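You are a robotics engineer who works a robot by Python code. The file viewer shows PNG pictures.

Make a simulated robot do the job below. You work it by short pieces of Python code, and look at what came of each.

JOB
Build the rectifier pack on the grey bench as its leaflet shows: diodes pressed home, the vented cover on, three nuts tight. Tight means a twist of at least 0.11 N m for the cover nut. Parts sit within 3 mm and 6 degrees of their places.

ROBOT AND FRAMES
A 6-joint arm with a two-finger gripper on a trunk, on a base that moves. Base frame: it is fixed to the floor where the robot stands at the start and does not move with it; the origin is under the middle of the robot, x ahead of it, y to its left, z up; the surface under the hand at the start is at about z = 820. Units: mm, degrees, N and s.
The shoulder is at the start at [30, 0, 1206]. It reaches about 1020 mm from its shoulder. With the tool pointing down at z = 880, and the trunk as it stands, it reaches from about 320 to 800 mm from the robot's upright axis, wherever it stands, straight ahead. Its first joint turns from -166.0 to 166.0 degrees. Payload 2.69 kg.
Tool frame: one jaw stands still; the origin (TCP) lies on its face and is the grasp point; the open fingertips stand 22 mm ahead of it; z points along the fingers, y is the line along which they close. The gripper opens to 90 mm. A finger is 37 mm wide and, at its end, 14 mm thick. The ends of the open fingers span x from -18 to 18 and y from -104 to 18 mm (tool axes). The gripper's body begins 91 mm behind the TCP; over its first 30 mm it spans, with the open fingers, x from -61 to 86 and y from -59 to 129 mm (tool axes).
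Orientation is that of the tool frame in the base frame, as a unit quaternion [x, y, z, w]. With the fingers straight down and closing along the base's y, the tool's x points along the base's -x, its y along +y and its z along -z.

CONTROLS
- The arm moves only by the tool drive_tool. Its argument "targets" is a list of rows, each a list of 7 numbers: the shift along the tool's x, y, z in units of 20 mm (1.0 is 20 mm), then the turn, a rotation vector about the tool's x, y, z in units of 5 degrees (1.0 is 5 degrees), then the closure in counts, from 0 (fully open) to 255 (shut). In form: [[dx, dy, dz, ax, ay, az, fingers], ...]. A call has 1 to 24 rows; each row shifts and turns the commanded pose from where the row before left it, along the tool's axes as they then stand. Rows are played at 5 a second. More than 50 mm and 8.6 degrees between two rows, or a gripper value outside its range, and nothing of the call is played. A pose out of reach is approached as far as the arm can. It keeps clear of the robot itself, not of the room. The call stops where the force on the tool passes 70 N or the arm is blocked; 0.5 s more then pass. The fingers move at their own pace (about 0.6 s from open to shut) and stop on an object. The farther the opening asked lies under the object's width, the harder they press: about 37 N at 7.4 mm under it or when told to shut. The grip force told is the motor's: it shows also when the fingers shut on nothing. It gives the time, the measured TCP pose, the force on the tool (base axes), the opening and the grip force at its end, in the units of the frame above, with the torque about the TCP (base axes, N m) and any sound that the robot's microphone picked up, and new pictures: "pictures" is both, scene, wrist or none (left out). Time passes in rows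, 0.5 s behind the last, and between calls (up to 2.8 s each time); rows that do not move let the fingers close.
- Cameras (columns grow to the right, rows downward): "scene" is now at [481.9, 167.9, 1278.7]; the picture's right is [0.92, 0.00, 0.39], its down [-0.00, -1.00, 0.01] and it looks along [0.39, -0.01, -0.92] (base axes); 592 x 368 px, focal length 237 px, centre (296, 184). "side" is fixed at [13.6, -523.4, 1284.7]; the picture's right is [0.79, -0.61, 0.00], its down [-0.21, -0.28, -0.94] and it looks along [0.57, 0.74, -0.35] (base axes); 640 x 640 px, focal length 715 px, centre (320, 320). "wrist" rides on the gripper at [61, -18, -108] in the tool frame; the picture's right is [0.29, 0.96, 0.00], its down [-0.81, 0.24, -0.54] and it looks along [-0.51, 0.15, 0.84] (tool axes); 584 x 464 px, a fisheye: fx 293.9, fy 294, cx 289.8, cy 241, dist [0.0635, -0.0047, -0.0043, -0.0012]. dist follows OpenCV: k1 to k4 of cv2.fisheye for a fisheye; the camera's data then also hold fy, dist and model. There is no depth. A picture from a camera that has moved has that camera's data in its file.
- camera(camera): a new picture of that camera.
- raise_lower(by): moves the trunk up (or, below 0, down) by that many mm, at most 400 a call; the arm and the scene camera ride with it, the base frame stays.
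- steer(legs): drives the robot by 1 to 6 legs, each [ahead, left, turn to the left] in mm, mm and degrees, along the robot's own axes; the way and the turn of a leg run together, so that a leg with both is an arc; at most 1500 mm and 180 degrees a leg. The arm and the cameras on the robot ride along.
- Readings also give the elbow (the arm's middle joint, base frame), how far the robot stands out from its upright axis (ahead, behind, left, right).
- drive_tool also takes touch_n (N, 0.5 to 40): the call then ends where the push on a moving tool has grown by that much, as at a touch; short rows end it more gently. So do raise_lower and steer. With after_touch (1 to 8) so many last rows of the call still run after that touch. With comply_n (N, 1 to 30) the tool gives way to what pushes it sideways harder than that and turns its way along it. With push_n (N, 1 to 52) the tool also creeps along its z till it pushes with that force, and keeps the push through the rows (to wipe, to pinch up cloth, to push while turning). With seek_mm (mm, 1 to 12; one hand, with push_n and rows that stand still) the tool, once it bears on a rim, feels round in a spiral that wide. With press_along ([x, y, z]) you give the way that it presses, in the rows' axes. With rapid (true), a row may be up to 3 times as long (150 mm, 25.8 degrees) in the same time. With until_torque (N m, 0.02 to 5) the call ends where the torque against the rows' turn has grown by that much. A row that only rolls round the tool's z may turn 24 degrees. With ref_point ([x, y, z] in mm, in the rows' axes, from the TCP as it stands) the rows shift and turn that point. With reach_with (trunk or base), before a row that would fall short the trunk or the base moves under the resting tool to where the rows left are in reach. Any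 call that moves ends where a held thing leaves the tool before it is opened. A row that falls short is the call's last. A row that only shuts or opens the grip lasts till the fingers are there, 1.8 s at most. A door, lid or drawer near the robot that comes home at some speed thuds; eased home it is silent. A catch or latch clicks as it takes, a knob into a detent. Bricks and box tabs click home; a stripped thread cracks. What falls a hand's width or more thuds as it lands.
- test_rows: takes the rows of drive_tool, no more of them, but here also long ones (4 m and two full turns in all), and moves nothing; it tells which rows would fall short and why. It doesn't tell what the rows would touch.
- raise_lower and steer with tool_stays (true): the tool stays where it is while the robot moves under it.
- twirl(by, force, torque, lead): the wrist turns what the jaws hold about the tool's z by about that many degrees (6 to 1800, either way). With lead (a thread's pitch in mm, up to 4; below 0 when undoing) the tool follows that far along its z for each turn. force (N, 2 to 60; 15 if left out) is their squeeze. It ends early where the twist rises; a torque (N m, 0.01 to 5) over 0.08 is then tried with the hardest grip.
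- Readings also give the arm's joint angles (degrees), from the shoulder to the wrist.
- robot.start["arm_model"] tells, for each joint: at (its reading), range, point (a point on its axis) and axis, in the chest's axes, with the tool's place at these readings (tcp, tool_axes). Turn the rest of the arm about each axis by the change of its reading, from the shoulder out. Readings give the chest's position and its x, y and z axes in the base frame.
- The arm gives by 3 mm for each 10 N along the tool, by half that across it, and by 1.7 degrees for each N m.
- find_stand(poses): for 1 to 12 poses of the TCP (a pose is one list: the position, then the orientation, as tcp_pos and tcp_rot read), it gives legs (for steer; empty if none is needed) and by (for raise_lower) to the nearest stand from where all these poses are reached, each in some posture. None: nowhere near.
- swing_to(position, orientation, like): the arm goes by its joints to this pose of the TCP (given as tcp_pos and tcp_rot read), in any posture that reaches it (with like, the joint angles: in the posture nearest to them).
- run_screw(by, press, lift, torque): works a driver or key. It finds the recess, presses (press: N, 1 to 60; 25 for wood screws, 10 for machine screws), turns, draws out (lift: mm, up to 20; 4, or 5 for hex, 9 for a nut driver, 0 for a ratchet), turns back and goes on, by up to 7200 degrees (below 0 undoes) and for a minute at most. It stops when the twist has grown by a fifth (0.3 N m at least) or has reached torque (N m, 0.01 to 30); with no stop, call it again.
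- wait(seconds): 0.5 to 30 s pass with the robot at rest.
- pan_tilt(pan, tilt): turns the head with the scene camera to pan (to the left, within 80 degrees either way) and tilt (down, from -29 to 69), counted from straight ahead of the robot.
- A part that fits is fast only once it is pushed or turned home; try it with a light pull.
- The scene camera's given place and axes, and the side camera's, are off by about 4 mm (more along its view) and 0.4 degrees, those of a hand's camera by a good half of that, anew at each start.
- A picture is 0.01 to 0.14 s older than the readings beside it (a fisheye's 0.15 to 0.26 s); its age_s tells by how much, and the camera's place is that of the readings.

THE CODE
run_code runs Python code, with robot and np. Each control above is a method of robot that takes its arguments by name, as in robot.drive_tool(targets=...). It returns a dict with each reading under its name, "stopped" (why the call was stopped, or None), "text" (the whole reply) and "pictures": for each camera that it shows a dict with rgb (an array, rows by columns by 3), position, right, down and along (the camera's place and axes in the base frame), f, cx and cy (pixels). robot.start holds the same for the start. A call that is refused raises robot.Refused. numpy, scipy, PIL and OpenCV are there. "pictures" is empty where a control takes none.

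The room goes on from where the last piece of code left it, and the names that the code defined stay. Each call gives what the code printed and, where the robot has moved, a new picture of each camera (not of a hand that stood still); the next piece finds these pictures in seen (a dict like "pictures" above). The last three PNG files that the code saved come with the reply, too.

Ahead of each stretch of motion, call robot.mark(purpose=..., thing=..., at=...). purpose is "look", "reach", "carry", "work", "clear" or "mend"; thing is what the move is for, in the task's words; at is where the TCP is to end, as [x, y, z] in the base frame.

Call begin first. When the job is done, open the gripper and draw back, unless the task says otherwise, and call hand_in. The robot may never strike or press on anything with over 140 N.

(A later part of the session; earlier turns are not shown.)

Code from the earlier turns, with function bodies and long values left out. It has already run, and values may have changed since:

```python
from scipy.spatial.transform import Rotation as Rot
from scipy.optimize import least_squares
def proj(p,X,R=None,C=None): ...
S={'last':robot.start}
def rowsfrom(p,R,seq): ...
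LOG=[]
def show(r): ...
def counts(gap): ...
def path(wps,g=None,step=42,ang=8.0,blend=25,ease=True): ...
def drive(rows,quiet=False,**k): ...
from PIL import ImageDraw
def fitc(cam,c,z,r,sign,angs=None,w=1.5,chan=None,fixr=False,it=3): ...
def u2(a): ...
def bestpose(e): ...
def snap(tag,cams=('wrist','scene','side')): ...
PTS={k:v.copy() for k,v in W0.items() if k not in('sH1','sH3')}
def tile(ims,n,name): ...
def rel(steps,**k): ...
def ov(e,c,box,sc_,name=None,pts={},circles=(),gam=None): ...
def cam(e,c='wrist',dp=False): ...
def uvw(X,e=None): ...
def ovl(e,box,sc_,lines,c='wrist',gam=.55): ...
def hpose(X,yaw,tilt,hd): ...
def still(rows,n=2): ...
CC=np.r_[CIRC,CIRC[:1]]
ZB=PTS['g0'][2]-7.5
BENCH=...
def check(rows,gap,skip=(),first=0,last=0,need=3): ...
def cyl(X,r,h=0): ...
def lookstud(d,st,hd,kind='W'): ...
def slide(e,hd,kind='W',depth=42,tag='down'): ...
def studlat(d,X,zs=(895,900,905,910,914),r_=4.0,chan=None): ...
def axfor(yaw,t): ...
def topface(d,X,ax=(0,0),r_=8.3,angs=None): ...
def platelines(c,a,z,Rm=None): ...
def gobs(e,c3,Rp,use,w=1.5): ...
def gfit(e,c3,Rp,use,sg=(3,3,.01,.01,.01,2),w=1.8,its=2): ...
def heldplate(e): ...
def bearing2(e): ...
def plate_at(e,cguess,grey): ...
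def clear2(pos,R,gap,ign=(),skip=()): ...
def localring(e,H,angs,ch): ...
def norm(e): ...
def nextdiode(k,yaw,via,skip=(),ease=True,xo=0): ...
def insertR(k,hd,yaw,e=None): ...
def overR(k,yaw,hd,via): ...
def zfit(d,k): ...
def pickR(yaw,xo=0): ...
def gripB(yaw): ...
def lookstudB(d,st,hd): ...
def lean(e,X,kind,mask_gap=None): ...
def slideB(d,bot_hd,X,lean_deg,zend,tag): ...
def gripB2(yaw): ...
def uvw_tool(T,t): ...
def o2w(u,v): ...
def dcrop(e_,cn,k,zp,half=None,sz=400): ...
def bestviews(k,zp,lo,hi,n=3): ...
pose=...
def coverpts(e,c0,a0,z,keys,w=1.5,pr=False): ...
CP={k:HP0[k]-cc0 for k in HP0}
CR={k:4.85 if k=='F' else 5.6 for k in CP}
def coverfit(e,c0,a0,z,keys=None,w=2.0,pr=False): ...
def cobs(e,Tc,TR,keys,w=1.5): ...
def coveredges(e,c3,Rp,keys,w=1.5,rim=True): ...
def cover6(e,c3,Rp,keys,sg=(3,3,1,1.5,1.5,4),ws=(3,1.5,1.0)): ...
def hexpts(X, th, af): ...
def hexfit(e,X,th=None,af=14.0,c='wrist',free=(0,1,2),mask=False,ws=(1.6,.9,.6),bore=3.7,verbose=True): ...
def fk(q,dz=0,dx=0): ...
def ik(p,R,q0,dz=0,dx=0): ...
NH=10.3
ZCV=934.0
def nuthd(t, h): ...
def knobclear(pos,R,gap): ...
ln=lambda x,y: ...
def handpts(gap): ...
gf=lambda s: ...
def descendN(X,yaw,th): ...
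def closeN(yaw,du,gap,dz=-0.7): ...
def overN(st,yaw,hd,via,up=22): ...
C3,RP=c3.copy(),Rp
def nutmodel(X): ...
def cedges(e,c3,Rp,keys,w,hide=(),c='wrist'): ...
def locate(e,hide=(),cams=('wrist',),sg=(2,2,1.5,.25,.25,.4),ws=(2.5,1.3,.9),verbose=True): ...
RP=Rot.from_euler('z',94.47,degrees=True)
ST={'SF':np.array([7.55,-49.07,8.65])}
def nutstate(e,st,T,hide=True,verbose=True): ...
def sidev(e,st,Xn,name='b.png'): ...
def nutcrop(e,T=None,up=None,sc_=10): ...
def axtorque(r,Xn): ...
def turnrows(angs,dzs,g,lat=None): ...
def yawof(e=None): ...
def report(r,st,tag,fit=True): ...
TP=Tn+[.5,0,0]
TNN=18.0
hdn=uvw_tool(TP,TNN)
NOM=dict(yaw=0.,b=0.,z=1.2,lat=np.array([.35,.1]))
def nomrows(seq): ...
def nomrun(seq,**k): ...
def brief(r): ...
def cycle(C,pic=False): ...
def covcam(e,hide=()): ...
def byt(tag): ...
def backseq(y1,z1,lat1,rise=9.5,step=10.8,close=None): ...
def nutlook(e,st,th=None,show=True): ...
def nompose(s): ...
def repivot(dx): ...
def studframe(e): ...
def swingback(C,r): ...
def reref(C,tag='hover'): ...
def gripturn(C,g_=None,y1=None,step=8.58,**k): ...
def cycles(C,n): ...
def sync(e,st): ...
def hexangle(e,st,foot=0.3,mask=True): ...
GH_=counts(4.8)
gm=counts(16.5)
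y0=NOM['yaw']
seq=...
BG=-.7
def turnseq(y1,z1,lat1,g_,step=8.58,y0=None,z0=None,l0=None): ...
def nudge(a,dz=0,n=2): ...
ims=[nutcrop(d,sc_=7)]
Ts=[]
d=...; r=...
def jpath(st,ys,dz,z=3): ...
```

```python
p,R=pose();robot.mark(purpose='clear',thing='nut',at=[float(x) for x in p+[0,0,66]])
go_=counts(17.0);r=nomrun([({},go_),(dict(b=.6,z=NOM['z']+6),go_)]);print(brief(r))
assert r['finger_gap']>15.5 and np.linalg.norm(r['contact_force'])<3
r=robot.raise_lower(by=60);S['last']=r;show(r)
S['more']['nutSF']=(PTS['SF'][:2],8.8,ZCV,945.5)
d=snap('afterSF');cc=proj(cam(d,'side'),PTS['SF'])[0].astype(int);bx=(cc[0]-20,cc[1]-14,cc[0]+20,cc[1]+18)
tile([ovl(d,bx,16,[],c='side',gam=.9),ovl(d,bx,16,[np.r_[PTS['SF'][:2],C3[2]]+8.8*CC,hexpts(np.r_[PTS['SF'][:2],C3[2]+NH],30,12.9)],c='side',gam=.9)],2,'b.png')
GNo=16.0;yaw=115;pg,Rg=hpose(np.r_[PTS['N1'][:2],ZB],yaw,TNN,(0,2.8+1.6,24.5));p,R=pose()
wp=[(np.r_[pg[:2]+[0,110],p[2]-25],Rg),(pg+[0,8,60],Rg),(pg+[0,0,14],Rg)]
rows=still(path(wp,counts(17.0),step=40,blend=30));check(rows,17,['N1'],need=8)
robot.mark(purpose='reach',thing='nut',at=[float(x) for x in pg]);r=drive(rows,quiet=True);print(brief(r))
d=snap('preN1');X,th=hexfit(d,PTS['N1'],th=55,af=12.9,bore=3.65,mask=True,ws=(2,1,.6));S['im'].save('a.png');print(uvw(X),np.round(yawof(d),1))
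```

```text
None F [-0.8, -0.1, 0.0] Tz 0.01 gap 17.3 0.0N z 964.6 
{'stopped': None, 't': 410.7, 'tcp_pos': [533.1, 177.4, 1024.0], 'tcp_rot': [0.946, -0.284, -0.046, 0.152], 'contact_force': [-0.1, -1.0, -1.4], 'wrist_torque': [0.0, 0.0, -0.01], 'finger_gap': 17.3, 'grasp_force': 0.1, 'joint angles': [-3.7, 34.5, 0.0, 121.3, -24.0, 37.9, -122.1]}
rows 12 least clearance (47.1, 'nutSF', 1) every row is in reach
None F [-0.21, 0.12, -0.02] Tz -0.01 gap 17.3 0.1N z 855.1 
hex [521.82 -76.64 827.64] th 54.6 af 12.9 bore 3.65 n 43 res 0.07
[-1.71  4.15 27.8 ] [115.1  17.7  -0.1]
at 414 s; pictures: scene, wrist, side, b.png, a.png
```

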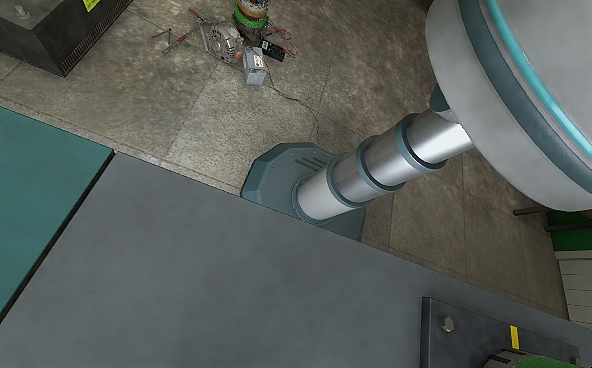

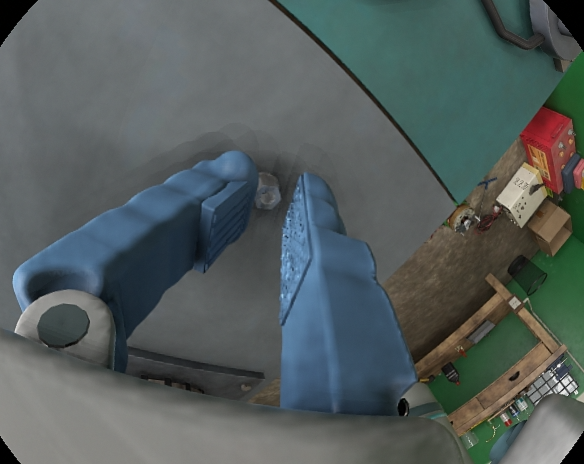

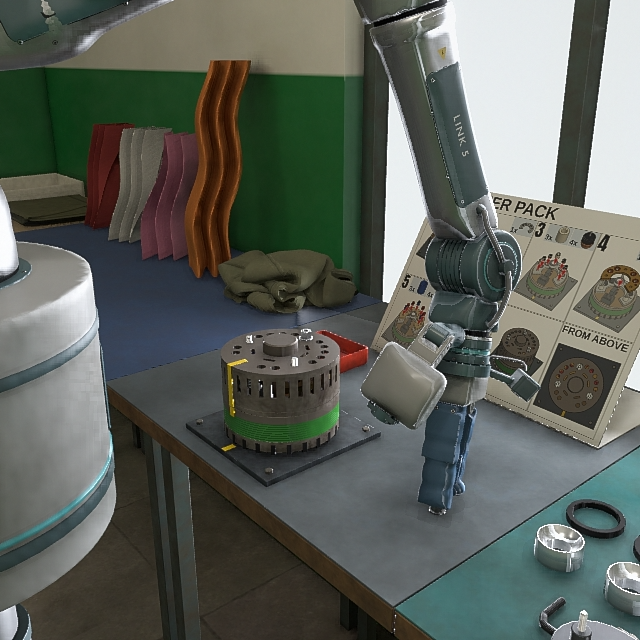

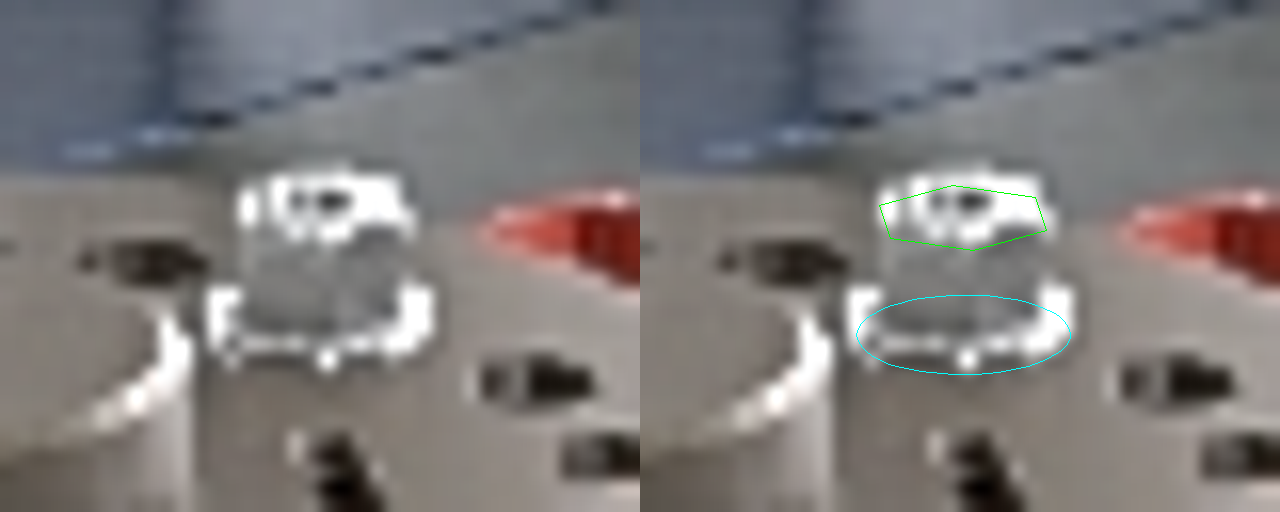

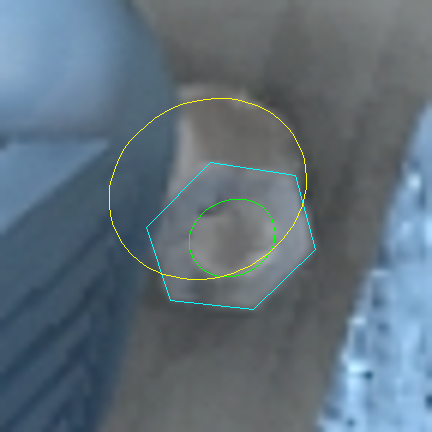

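```python
TN=18.0;WN=24.5;hdN=np.array([0,2.9,14.])
d,X,th=descendN(X,115.,54.6)
```

```text
stopped in row 7: th [-1.5, -0.3, 1.0] [0.03, 0.02, 0.0] dz 0.019465612951762523
hex [523.3  -77.32 827.58] th 57.5 af 12.9 bore 3.65 n 54 res 0.15
before closing [ 2.21  4.1  15.01]
at 416 s; pictures: scene, wrist, side, a.png
```

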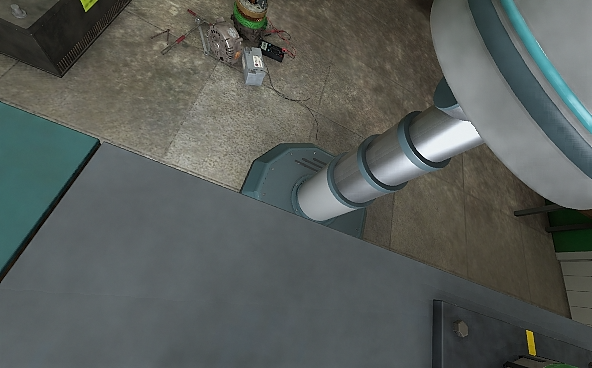

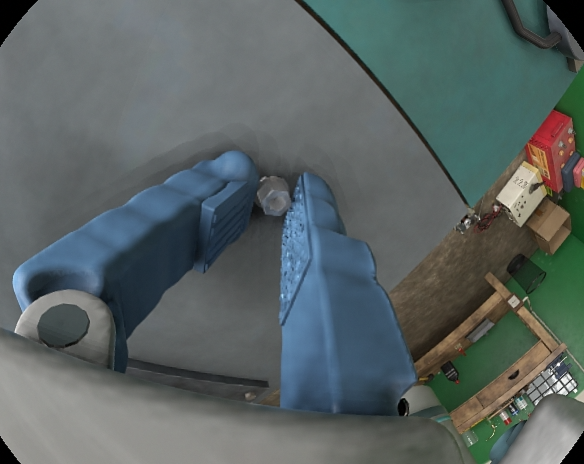

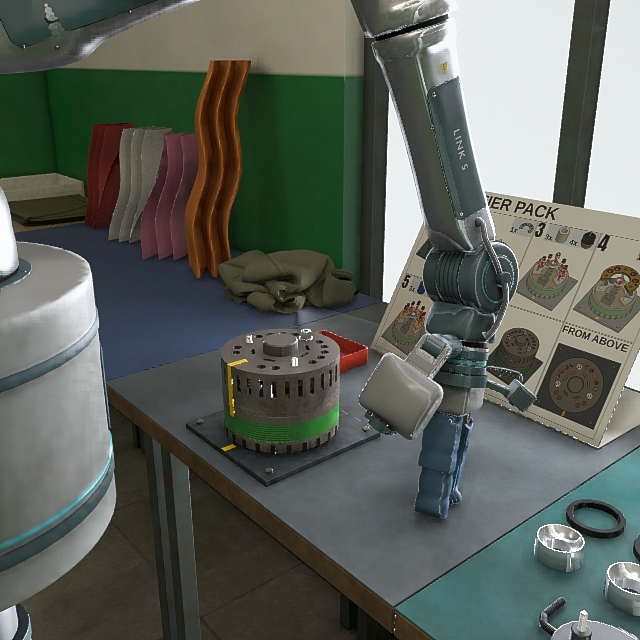

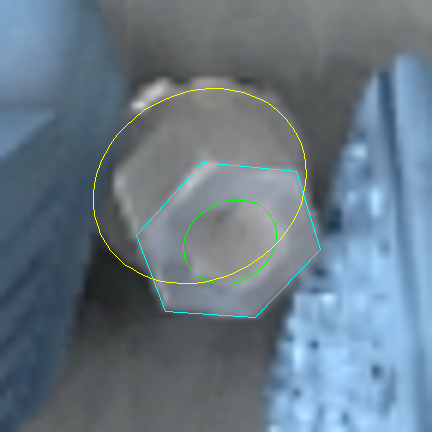

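```python
sh=1.4*u2(115+180)+1.0*u2(25);GC_=counts(7.5)
r=rel([(sh[0],sh[1],-.2,S['g'])]+[(0,0,0,GC_)]*3,quiet=True);print(brief(r));d=snap('grip')
p_,R_=bestpose(d);X,th=hexfit(d,np.r_[X[:2],p_[2]-14.0],th=55,af=12.9,bore=3.65,mask=True,ws=(1.6,1,.6));print(uvw(X),p_[2]-ZB);tile([nutcrop(d),nutcrop(d,TP),S['im'].resize((480,580))],3,'a.png')
```

```text
None F [-0.07, 0.18, 1.54] Tz 0.0 gap 11.0 18.1N z 842.2 
hex [523.12 -78.06 828.5 ] th 59.4 af 12.9 bore 3.65 n 30 res 0.09
[ 1.4   2.55 14.  ] 25.222284961624155
at 418 s; pictures: scene, wrist, side, a.png
```

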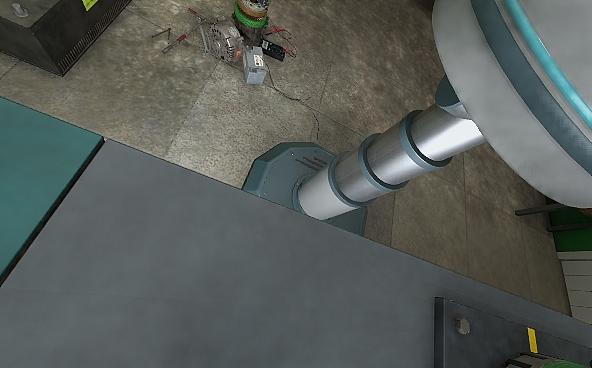

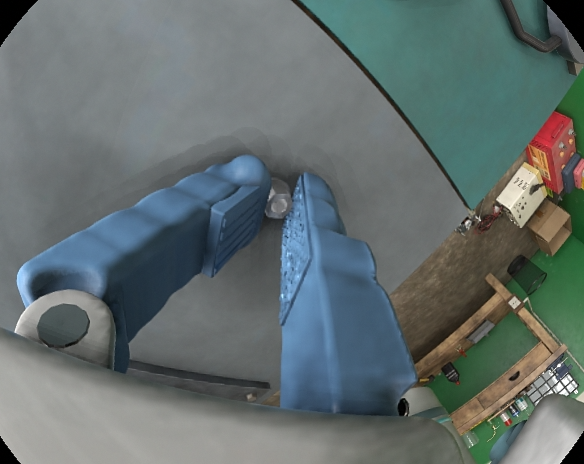

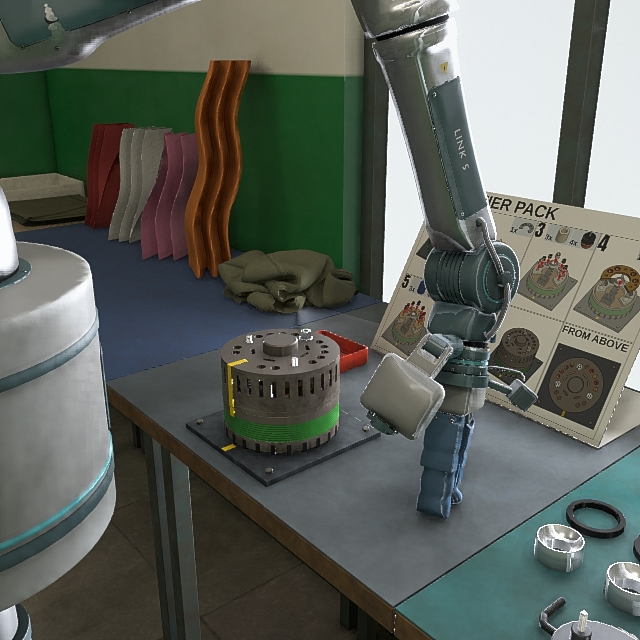

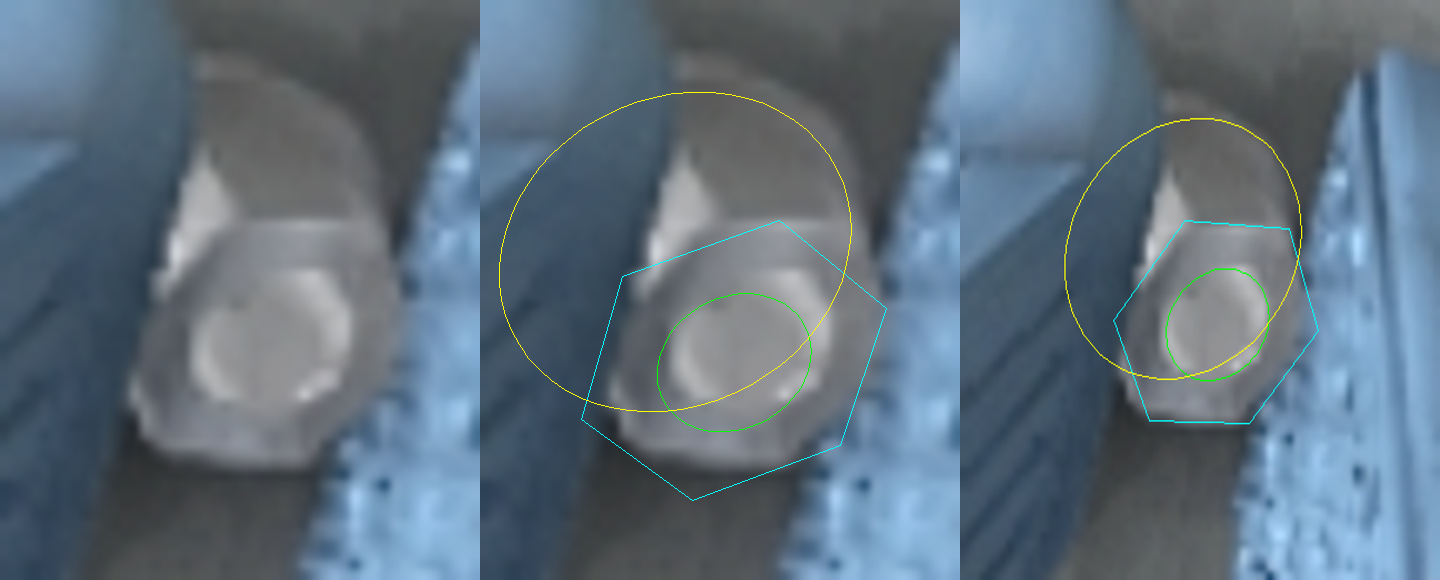

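```python
hd=uvw(X);Tn=R_.inv().apply(X-p_);dG=d;del BENCH['N1'];ims=[]
for tag in('hardgrip','tighten','afterSF'):
    e=byt(tag);pe,Re=bestpose(e);ql,c3e,Rpe=covcam(e,[nutmodel(np.r_[PTS['SF'][:2],945])]);out=[]
    for k,s0 in(('R',(.7,-.3)),('L',(1.,.3))):
        f=fitc(ql,CP[k]+s0,8.65,2.95,0,np.arange(0,360,10),w=.9,fixr=True);out.append((k,(f[0]-CP[k]).round(2),round(f[2],2)))
        u=proj(ql,np.r_[CP[k],5])[0].astype(int);ims.append(ovl(e,(u[0]-16,u[1]-16,u[0]+16,u[1]+16),8,[c3e+Rpe.apply(np.r_[f[0],8.65]+2.95*CC),c3e+Rpe.apply(np.r_[CP[k],0]+4.85*CC)],gam=1.))
    print(tag,out,(c3e-C3).round(2))
tile(ims,6,'b.png')
p,R=pose()
d=overN('SR',100,hd,lambda pg,Rg:[(p+[0,0,50],R),(np.r_[p[:2]+[-12,50],pg[2]+8],Rg),(pg+[0,-12,8],Rg)],up=14)
tile([nutcrop(dG),nutcrop(d),nutcrop(d,Tn)],3,'a.png')
```

```text
hardgrip [('R', array([-0.49, -0.91]), np.float64(0.27)), ('L', array([0.82, 0.79]), np.float64(0.08))] [-0.9  -1.05  0.82]
tighten [('R', array([-0.45, -0.61]), np.float64(0.15)), ('L', array([0.39, 0.89]), np.float64(0.14))] [-0.7  -0.4   1.04]
afterSF [('R', array([-0.34, -0.71]), np.float64(0.17)), ('L', array([0.39, 0.82]), np.float64(0.13))] [-1.86 -0.27  0.82]
rows 12 least clearance (13.5, 'knob', 9) every row is in reach
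None 11.0 18.0 [10.2, 38.7, 0.0, 125.0, -11.5, 33.5, -99.4]
at 421 s; pictures: scene, wrist, side, b.png, a.png
```

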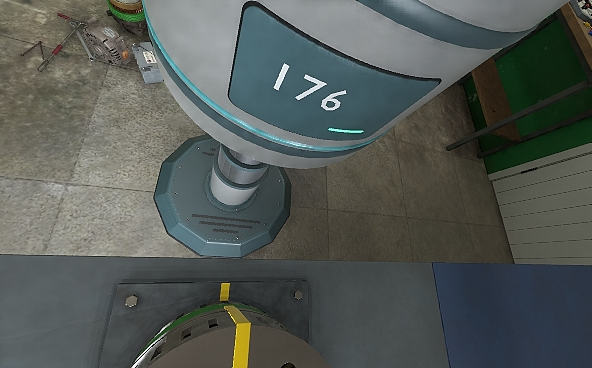

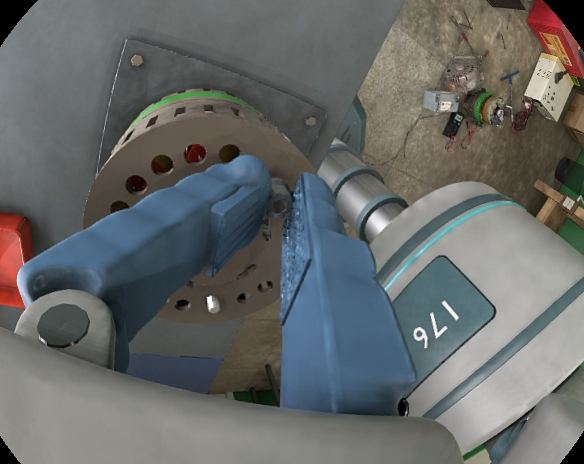

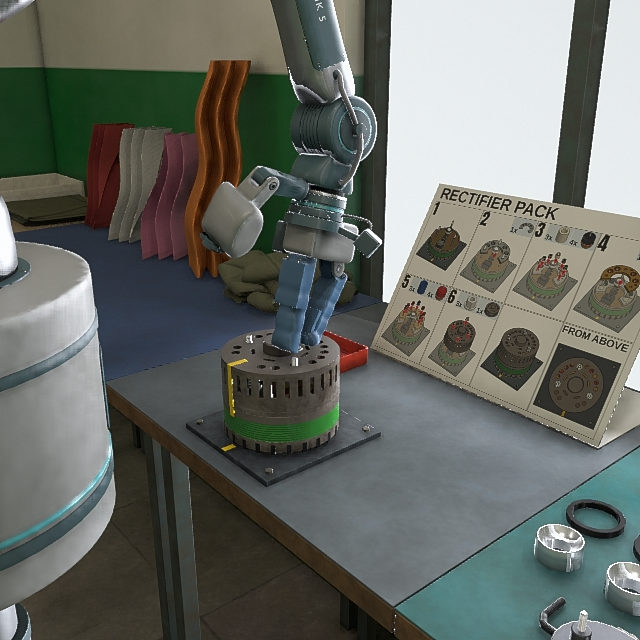

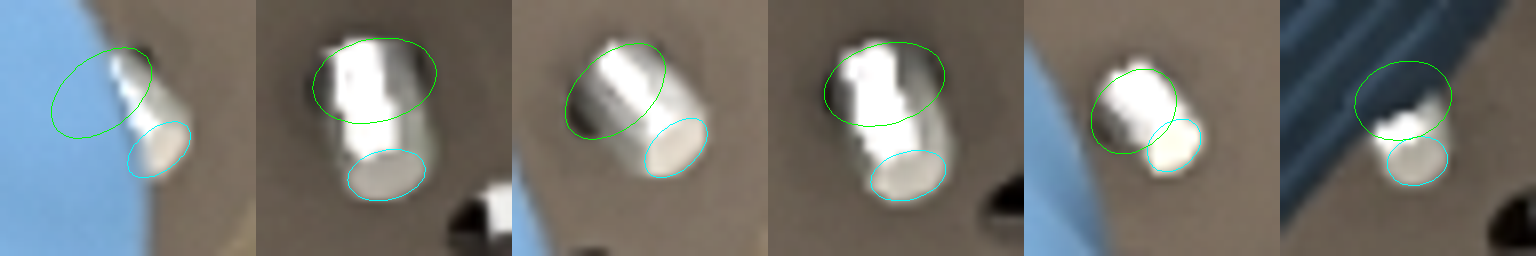

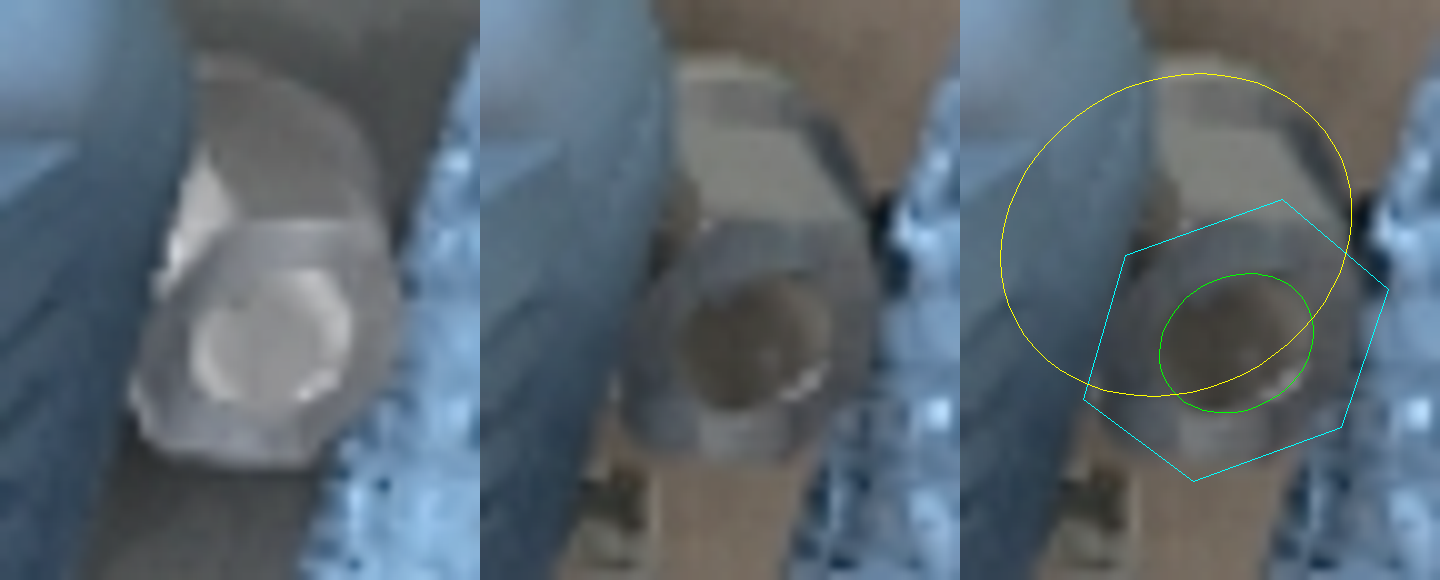

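```python
ST['SR']=np.r_[CP['R']+[-.4,-.8],8.65];ST['SL']=np.r_[CP['L']+[.55,.9],8.65];ST['SF']=np.array([9.05,-49.45,8.65])
C3old,RPold=C3.copy(),RP
A=np.array([ST[k][:2] for k in('SF','SR','SL')]);B=np.array([PTS[k][:2] for k in('SF','SR','SL')])
def f(v):
    c,s=np.cos(np.radians(v[2])),np.sin(np.radians(v[2]));return (A@np.array([[c,s],[-s,c]])+v[:2]-B).ravel()
o=least_squares(f,[488,168,94]);print(o.x,o.fun.round(2));C3=np.r_[o.x[:2],934.12];RP=Rot.from_euler('z',o.x[2],degrees=True)
Tn=Tn+[0,-.2,0]
Xn,Xs=nutstate(d,'SR',Tn);print(Xn,Xs,Xs-Xn,np.round(yawof(d),1))
c3,Rp=locate(d,[nutmodel(Xn)]);I=ov(d,'wrist',(70,90,330,330),4.5,gam=.7,circles=[(c3+Rp.apply(np.r_[CP[k],0]),CR[k],'lime') for k in CP]+[(c3,75,'cyan')]+[(c3+Rp.apply(ST[k]),3,'magenta') for k in ST]);D=ImageDraw.Draw(I)
for t in S['E']:D.point(tuple((t[5]-[70,90])*4.5),fill='yellow')
I.save('a.png');sidev(d,'SR',Xn-Xs+PTS['SR'])
```

```text
[488.25 167.16  93.13] [ 0.22  0.17 -0.18 -0.53 -0.03  0.36]
cover seen off by [-0.11  1.14 -0.04  0.32 -0.03  0.15] n 322 res 0.16
[475.36 118.65 966.79] [475.12 120.   942.46] [ -0.24   1.35 -24.34] [99.7 18.   0.3]
cover seen off by [-0.11  1.14 -0.04  0.32 -0.03  0.15] n 322 res 0.16
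at 421 s; pictures: a.png, b.png
```

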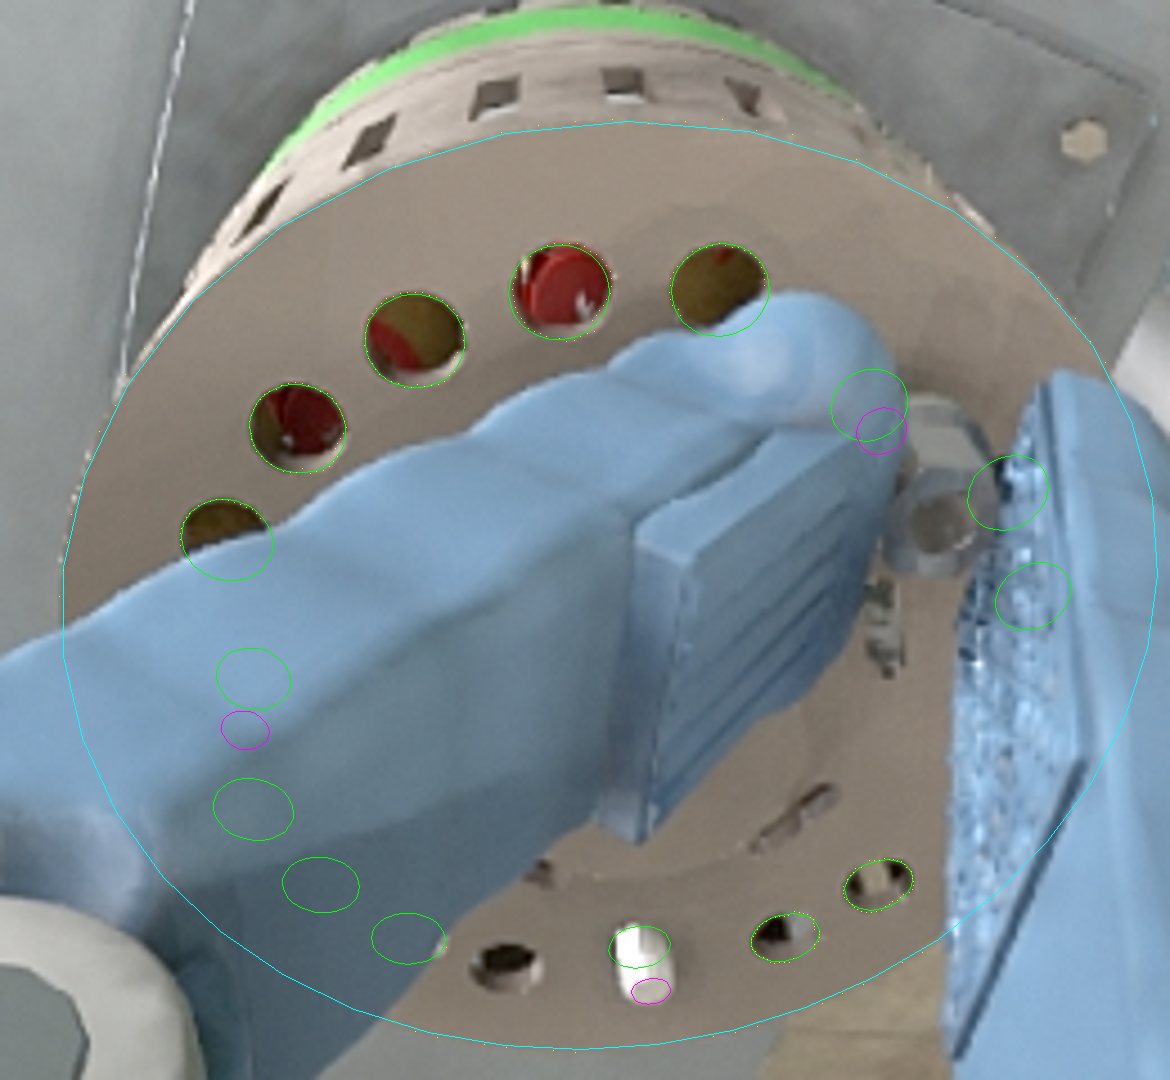

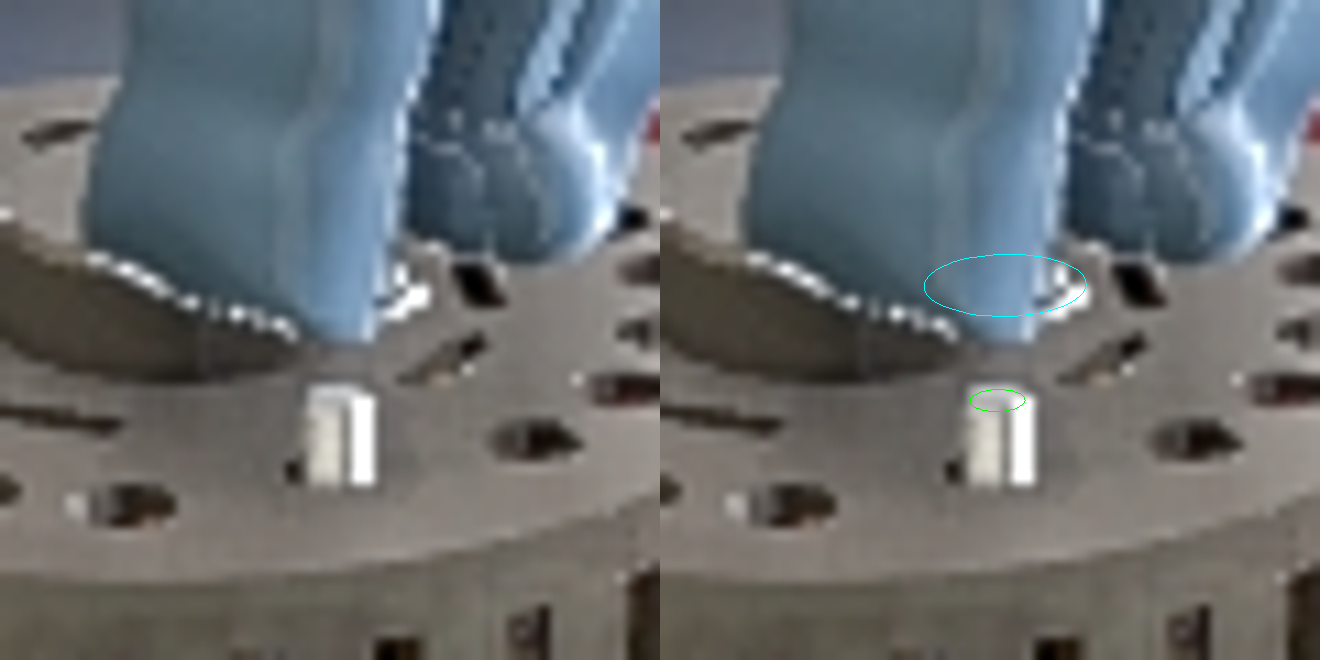

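```python
def seatN(st,Xn,Xs):
    p,R=pose();sh=np.r_[(Xs-Xn)[:2],0];H0=Xn[2]-NH-Xs[2];g=S['g']
    r=drive(rowsfrom(p,R,[(p+sh+[0,0,-H0+z],R,g) for z in (9,5.5,3,1.5,0.5,-.5,-1.5,-2.5,-3.5,-4.5)]),touch_n=2.5,quiet=True);print(brief(r))
    d=snap('on'+st);Xn,Xs=nutstate(d,st,Tn);print('stud - nut foot',(Xs-Xn+[0,0,NH]).round(2));tile([nutcrop(LOG[-2]),nutcrop(d),nutcrop(d,Tn)],3,'a.png');sidev(d,st,Xn-Xs+PTS[st]);return d,Xn,Xs
d,Xn,Xs=seatN('SR',Xn,Xs)
```

```text
stopped in row 8: the force on the tool changed by as much a F [-0.7, -1.8, -0.4] Tz 0.03 gap 11.0 17.3N z 965.4 
cover seen off by [-0.47  0.96  0.14  0.17  0.05  0.13] n 266 res 0.15
stud - nut foot [-0.45 -0.19  1.63]
at 423 s; pictures: scene, wrist, side, a.png, b.png
```

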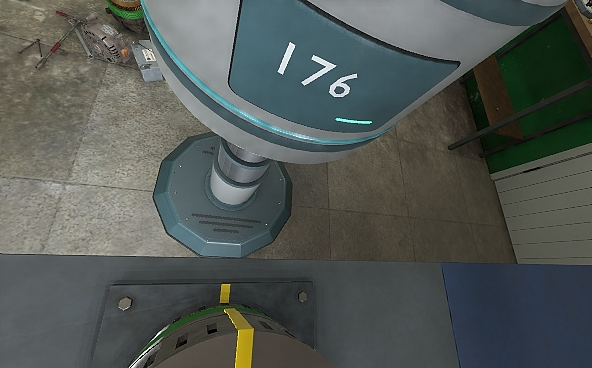

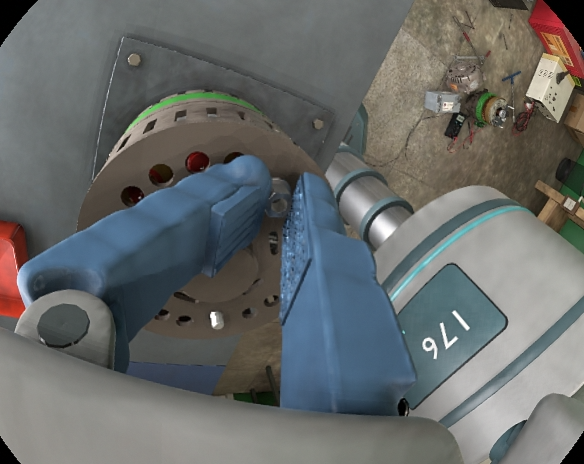

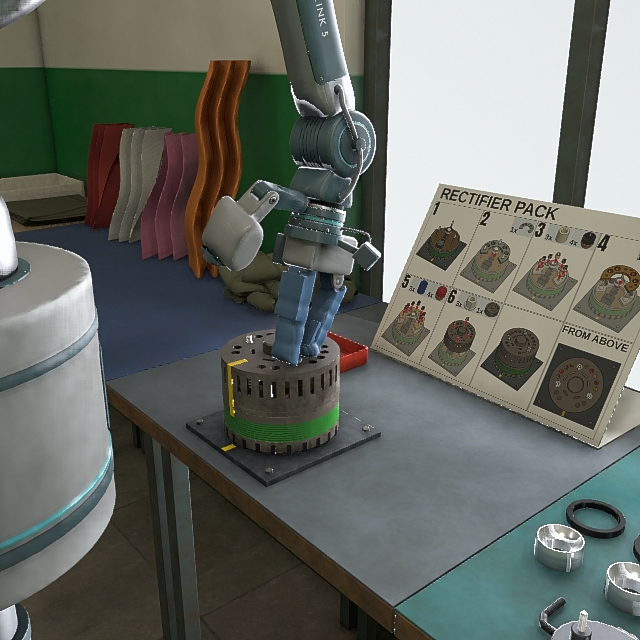

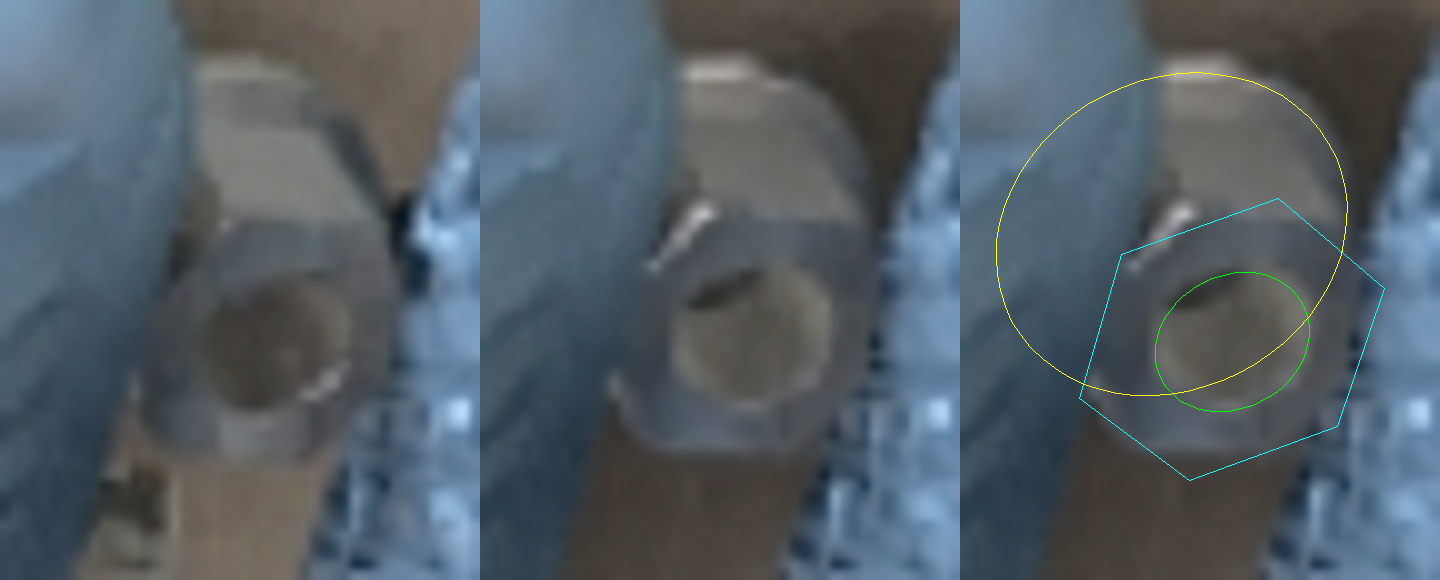

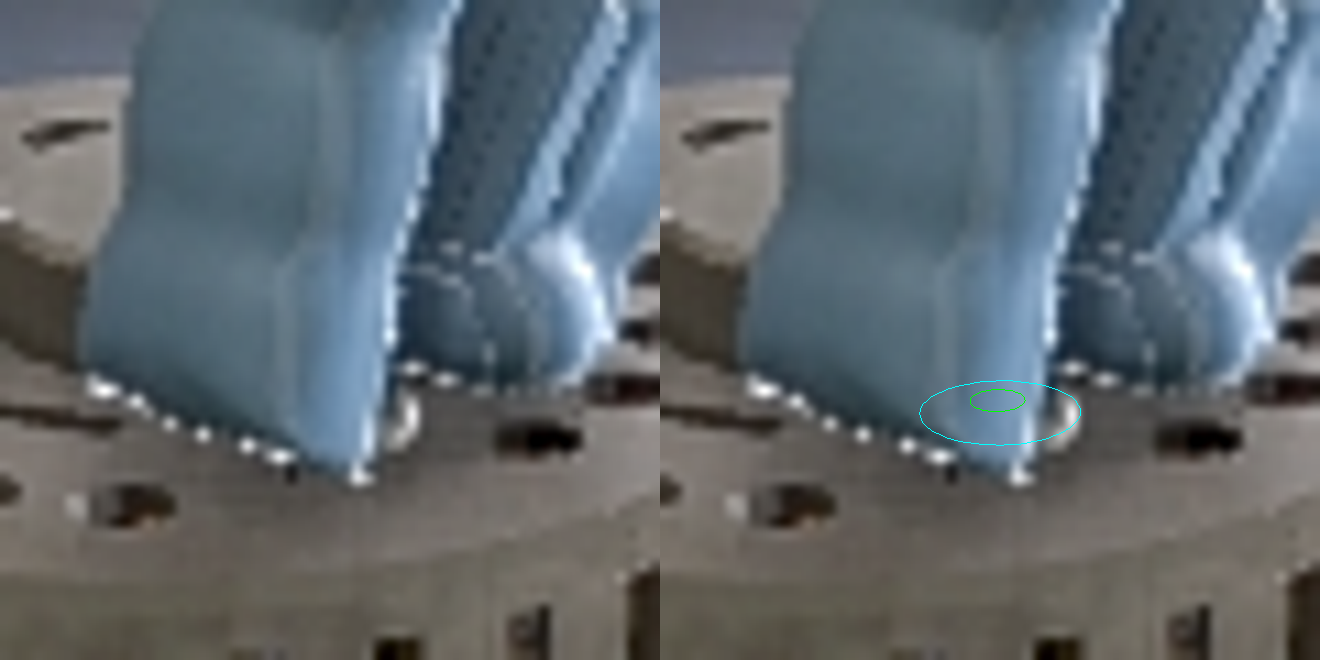

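```python
def firststroke(C,d,Xn,Xs,y1,lat1):
    F=np.array(S['last']['contact_force']);a=uvw(Xn,d);y=yawof(d)[0];y+=360*round((C['y0']-y)/360)
    NOM.update(yaw=y,xo=a[0]+.2-hdn[0],b=BG,lat=-.15*F[:2],z=Xn[2]-NH-Xs[2]+8.65);z0=NOM['z'];print(NOM)
    p,R=pose();robot.mark(purpose='work',thing='nut',at=[float(x) for x in p]);dz=1.27*(y-y1)/360
    seq=[(dict(z=z0-.9,lat=np.zeros(2)),GC_)]+turnseq(y1,z0-.6-dz,np.array(lat1),GC_,z0=z0-.9,l0=np.zeros(2));rows,_=nomrows(seq);tx=robot.test_rows(targets=rows)['text'];print(tx[:150]);assert tx.startswith('every row')
    r=nomrun(seq,until_torque=.13);print('turn',brief(r),r['joint angles']);return r
CY=dict(st='SR',y0=93.,y1=-87.,foot=5.6,zmin=1.0,dz=0.,lat1=np.array([0.,-.5]),tq=.11,n=1)
r=firststroke(CY,d,Xn,Xs,-87.,[0,-.5])
if not r['stopped']:
    F=np.array(r['contact_force']);r=nomrun([(dict(z=NOM['z']+1.2+.3*F[2],lat=NOM['lat']+.1*F[:2]),GC_)]+[({},GC_)]*3);print('pull',brief(r))
d=snap('pullSR');Xh,th=hexangle(d,'SR',foot=6.,mask=True);tile([nutcrop(LOG[-2]),nutcrop(d),nutcrop(d,Tn)],3,'a.png');print(np.round(yawof(d),1))
```

```text
{'yaw': np.float64(99.72257065814505), 'b': -0.7, 'z': np.float64(7.0195303712610215), 'lat': array([0.1 , 0.27]), 'xo': np.float64(1.3360513226035793)}
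every row is in reach
turn None F [-1.4, -0.6, 0.2] Tz -0.01 gap 11.0 17.1N z 964.4  [18.7, 36.4, 0.0, 145.9, 160.6, 20.2, -92.6]
pull None F [-2.63, -1.31, -3.11] Tz 0.02 gap 11.0 17.7N z 964.4 
pullSR yaw -86.8 hex 58.3 grip yaw mod 60 58.3 nut-stud [2.52 1.34] hand foot 6.87 nut in hand [ 2.18 -3.56]
[-86.8  17.8   0.1]
at 429 s; pictures: scene, wrist, side, a.png
```

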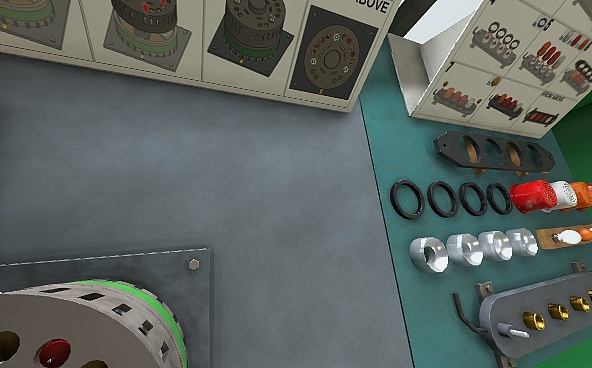

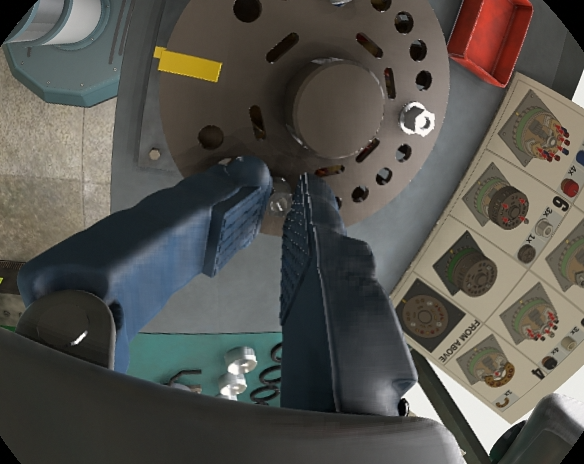

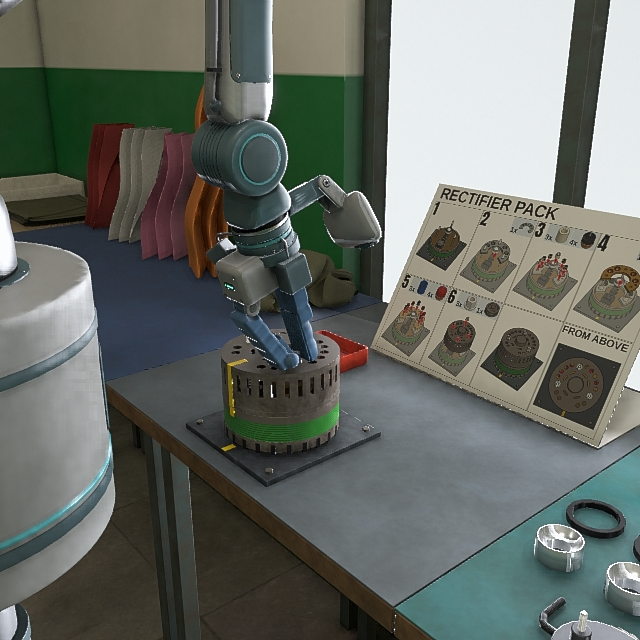

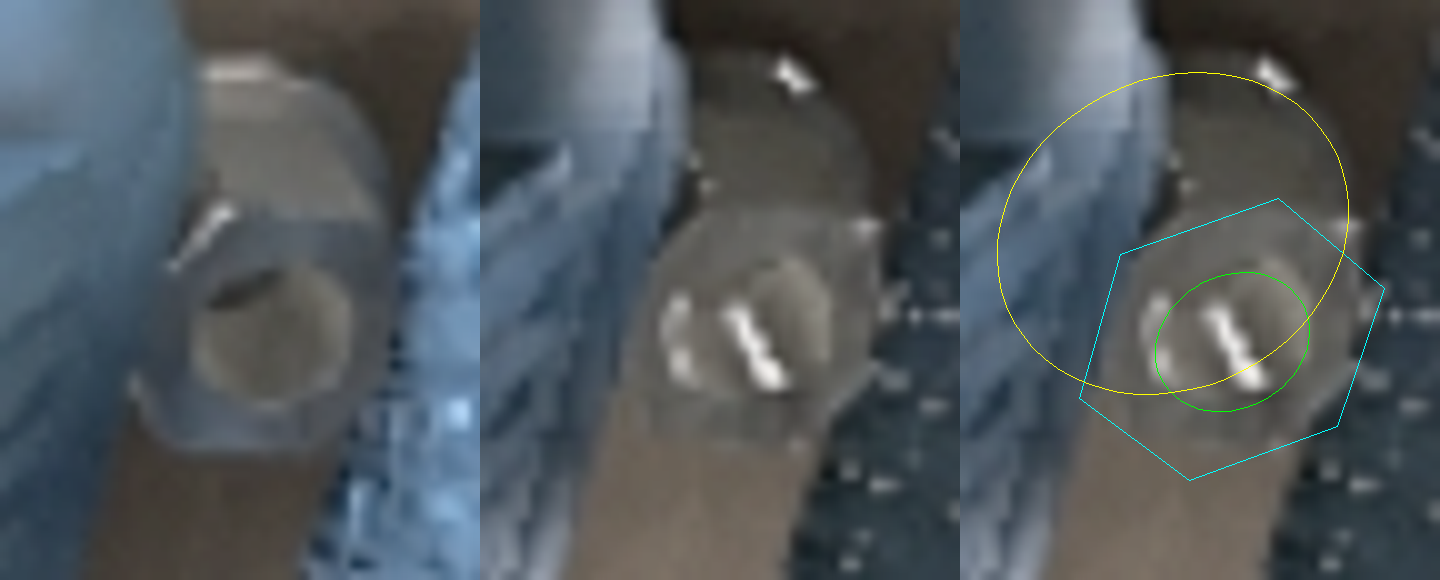

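```python
GO_=counts(17.5);GC_=counts(7.5)
def swingback(C,r):
    F=np.array(r.get('mean force',r['contact_force']));y0=NOM['yaw'];y1=C['y0'];n=int(np.ceil(abs(y1-y0)/10.8));g_=S['g'];big=np.linalg.norm(F[:2])>4
    l0=NOM['lat']+(.15*F[:2] if big else 0);z1=max(C['foot'],C['zmin']);l1=l0-C['lat1']+C.get('drift',0);seq=[(dict(lat=l0),g_)] if big else []
    seq+=[({},GO_),(dict(b=1.0,z=max(NOM['z'],z1)+4),GO_)];xo=NOM.get('xo',0)
    for i in range(1,n+1):seq.append((dict(yaw=y0+(y1-y0)*i/n,b=1.1,z=z1+min(9.5,4.6+2.2*i,4+2*(n-i)),lat=l0+(l1-l0)*i/n,xo=xo*(1-i/n)),GO_))
    return nomrun(seq+[({},GO_)]*2,rapid=True)
def reref(C,tag='hover'):
    e=snap(tag);p_,R_=bestpose(e);Xn=p_+R_.apply(TP);c3e,Rpe=locate(e,[nutmodel(Xn-[0,0,4])],verbose=False);Xs=c3e+Rpe.apply(ST[C['st']]);yw=yawof(e)[0]
    Xh,th=hexfit(e,np.r_[Xs[:2],c3e[2]+C['foot']+NH],af=12.9,bore=3.65,mask=True,ws=(1.2,.8,.5),verbose=False);dis=(Xh-Xs)[:2];X=Xs.copy()
    if np.linalg.norm(dis)<1.2:X[:2]+=.3*dis
    a=uvw(X,e)[:2]-hdn[:2];old=dict(NOM);NOM['xo']=0.;NOM['lat']=-(a[0]*u2(NOM['yaw']+180)+(a[1]-NOM['b'])*u2(NOM['yaw']-90))[:2];NOM['z']=Xn[2]-NH-c3e[2]
    print('  hover: lat',NOM['lat'].round(2),'was',old['lat'].round(2),'z',round(NOM['z'],2),'was',round(old['z'],2),'nut-stud',dis.round(2),'flats off',round((th-yw+30)%60-30),'pose',np.round(yawof(e),1),'n',len(S['E']))
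    assert np.linalg.norm(NOM['lat'])<3.5 and abs(NOM['z']-old['z'])<2.5;return e
def gripturn(C,g_=None,y1=None,step=8.58,**k):
    g_=GC_ if g_ is None else g_;y1=C['y1'] if y1 is None else y1;zs=max(C['foot']+C['dz'],C['zmin']);foot=C['foot']-1.27*abs(NOM['yaw']-y1)/360;ze=max(foot+C['dz'],C['zmin'])+C.get('dz1',0);l0=np.zeros(2);fr=abs(NOM['yaw']-y1)/abs(C['y0']-C['y1'])
    seq=[(dict(lat=l0,z=zs+.5,b=1.0),GO_),(dict(z=zs,b=-.2),GO_),({},g_)]+turnseq(y1,ze,C['lat1']*fr,g_,step,z0=zs,l0=l0)
    r=nomrun(seq,until_torque=k.get('tq',C['tq']));C['n']+=1;print(' turn',C['n'],brief(r))
    if not r['stopped']:C['foot']=foot
    return r
CY['lat1']=np.array([-.25,-.6]);CY['foot']=5.7
r=cycles(CY,3);print(CY,NOM)
tile([nutcrop(e,TP) for e in LOG[-3:]],3,'a.png')
```

```text
hover: lat [ 1.01 -0.08] was [0.11 0.04] z 10.89 was 9.7 nut-stud [ 0.9  -0.13] flats off -1 pose [93.1 18.   0. ] n 198
 turn 2 None F [-0.3, -2.7, -0.5] Tz -0.02 gap 11.7 20.4N z 963.3 
  hover: lat [-0.05  0.93] was [0.02 0.22] z 8.11 was 9.07 nut-stud [ 0.91 -0.17] flats off 1 pose [93.3 18.  -0. ] n 202
 turn 3 None F [-0.5, -1.7, -0.3] Tz -0.01 gap 11.2 20.9N z 963.3 
  hover: lat [0.8  0.57] was [0.04 0.14] z 9.66 was 8.43 nut-stud [ 0.65 -0.07] flats off 1 pose [93.3 18.   0. ] n 205
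 turn 4 None F [2.0, -0.4, -0.2] Tz 0.03 gap 11.5 18.9N z 960.6 
{'st': 'SR', 'y0': 93.0, 'y1': -87.0, 'foot': np.float64(3.795000000000001), 'zmin': 1.0, 'dz': 0.0, 'lat1': array([-0.15, -0.98]), 'tq': 0.11, 'n': 4} {'yaw': np.float64(-86.99999999999999), 'b': -0.7, 'z': np.float64(3.795000000000001), 'lat': array([-0.31, -0.95]), 'xo': 0.0}
at 461 s; pictures: scene, wrist, side, a.png
```

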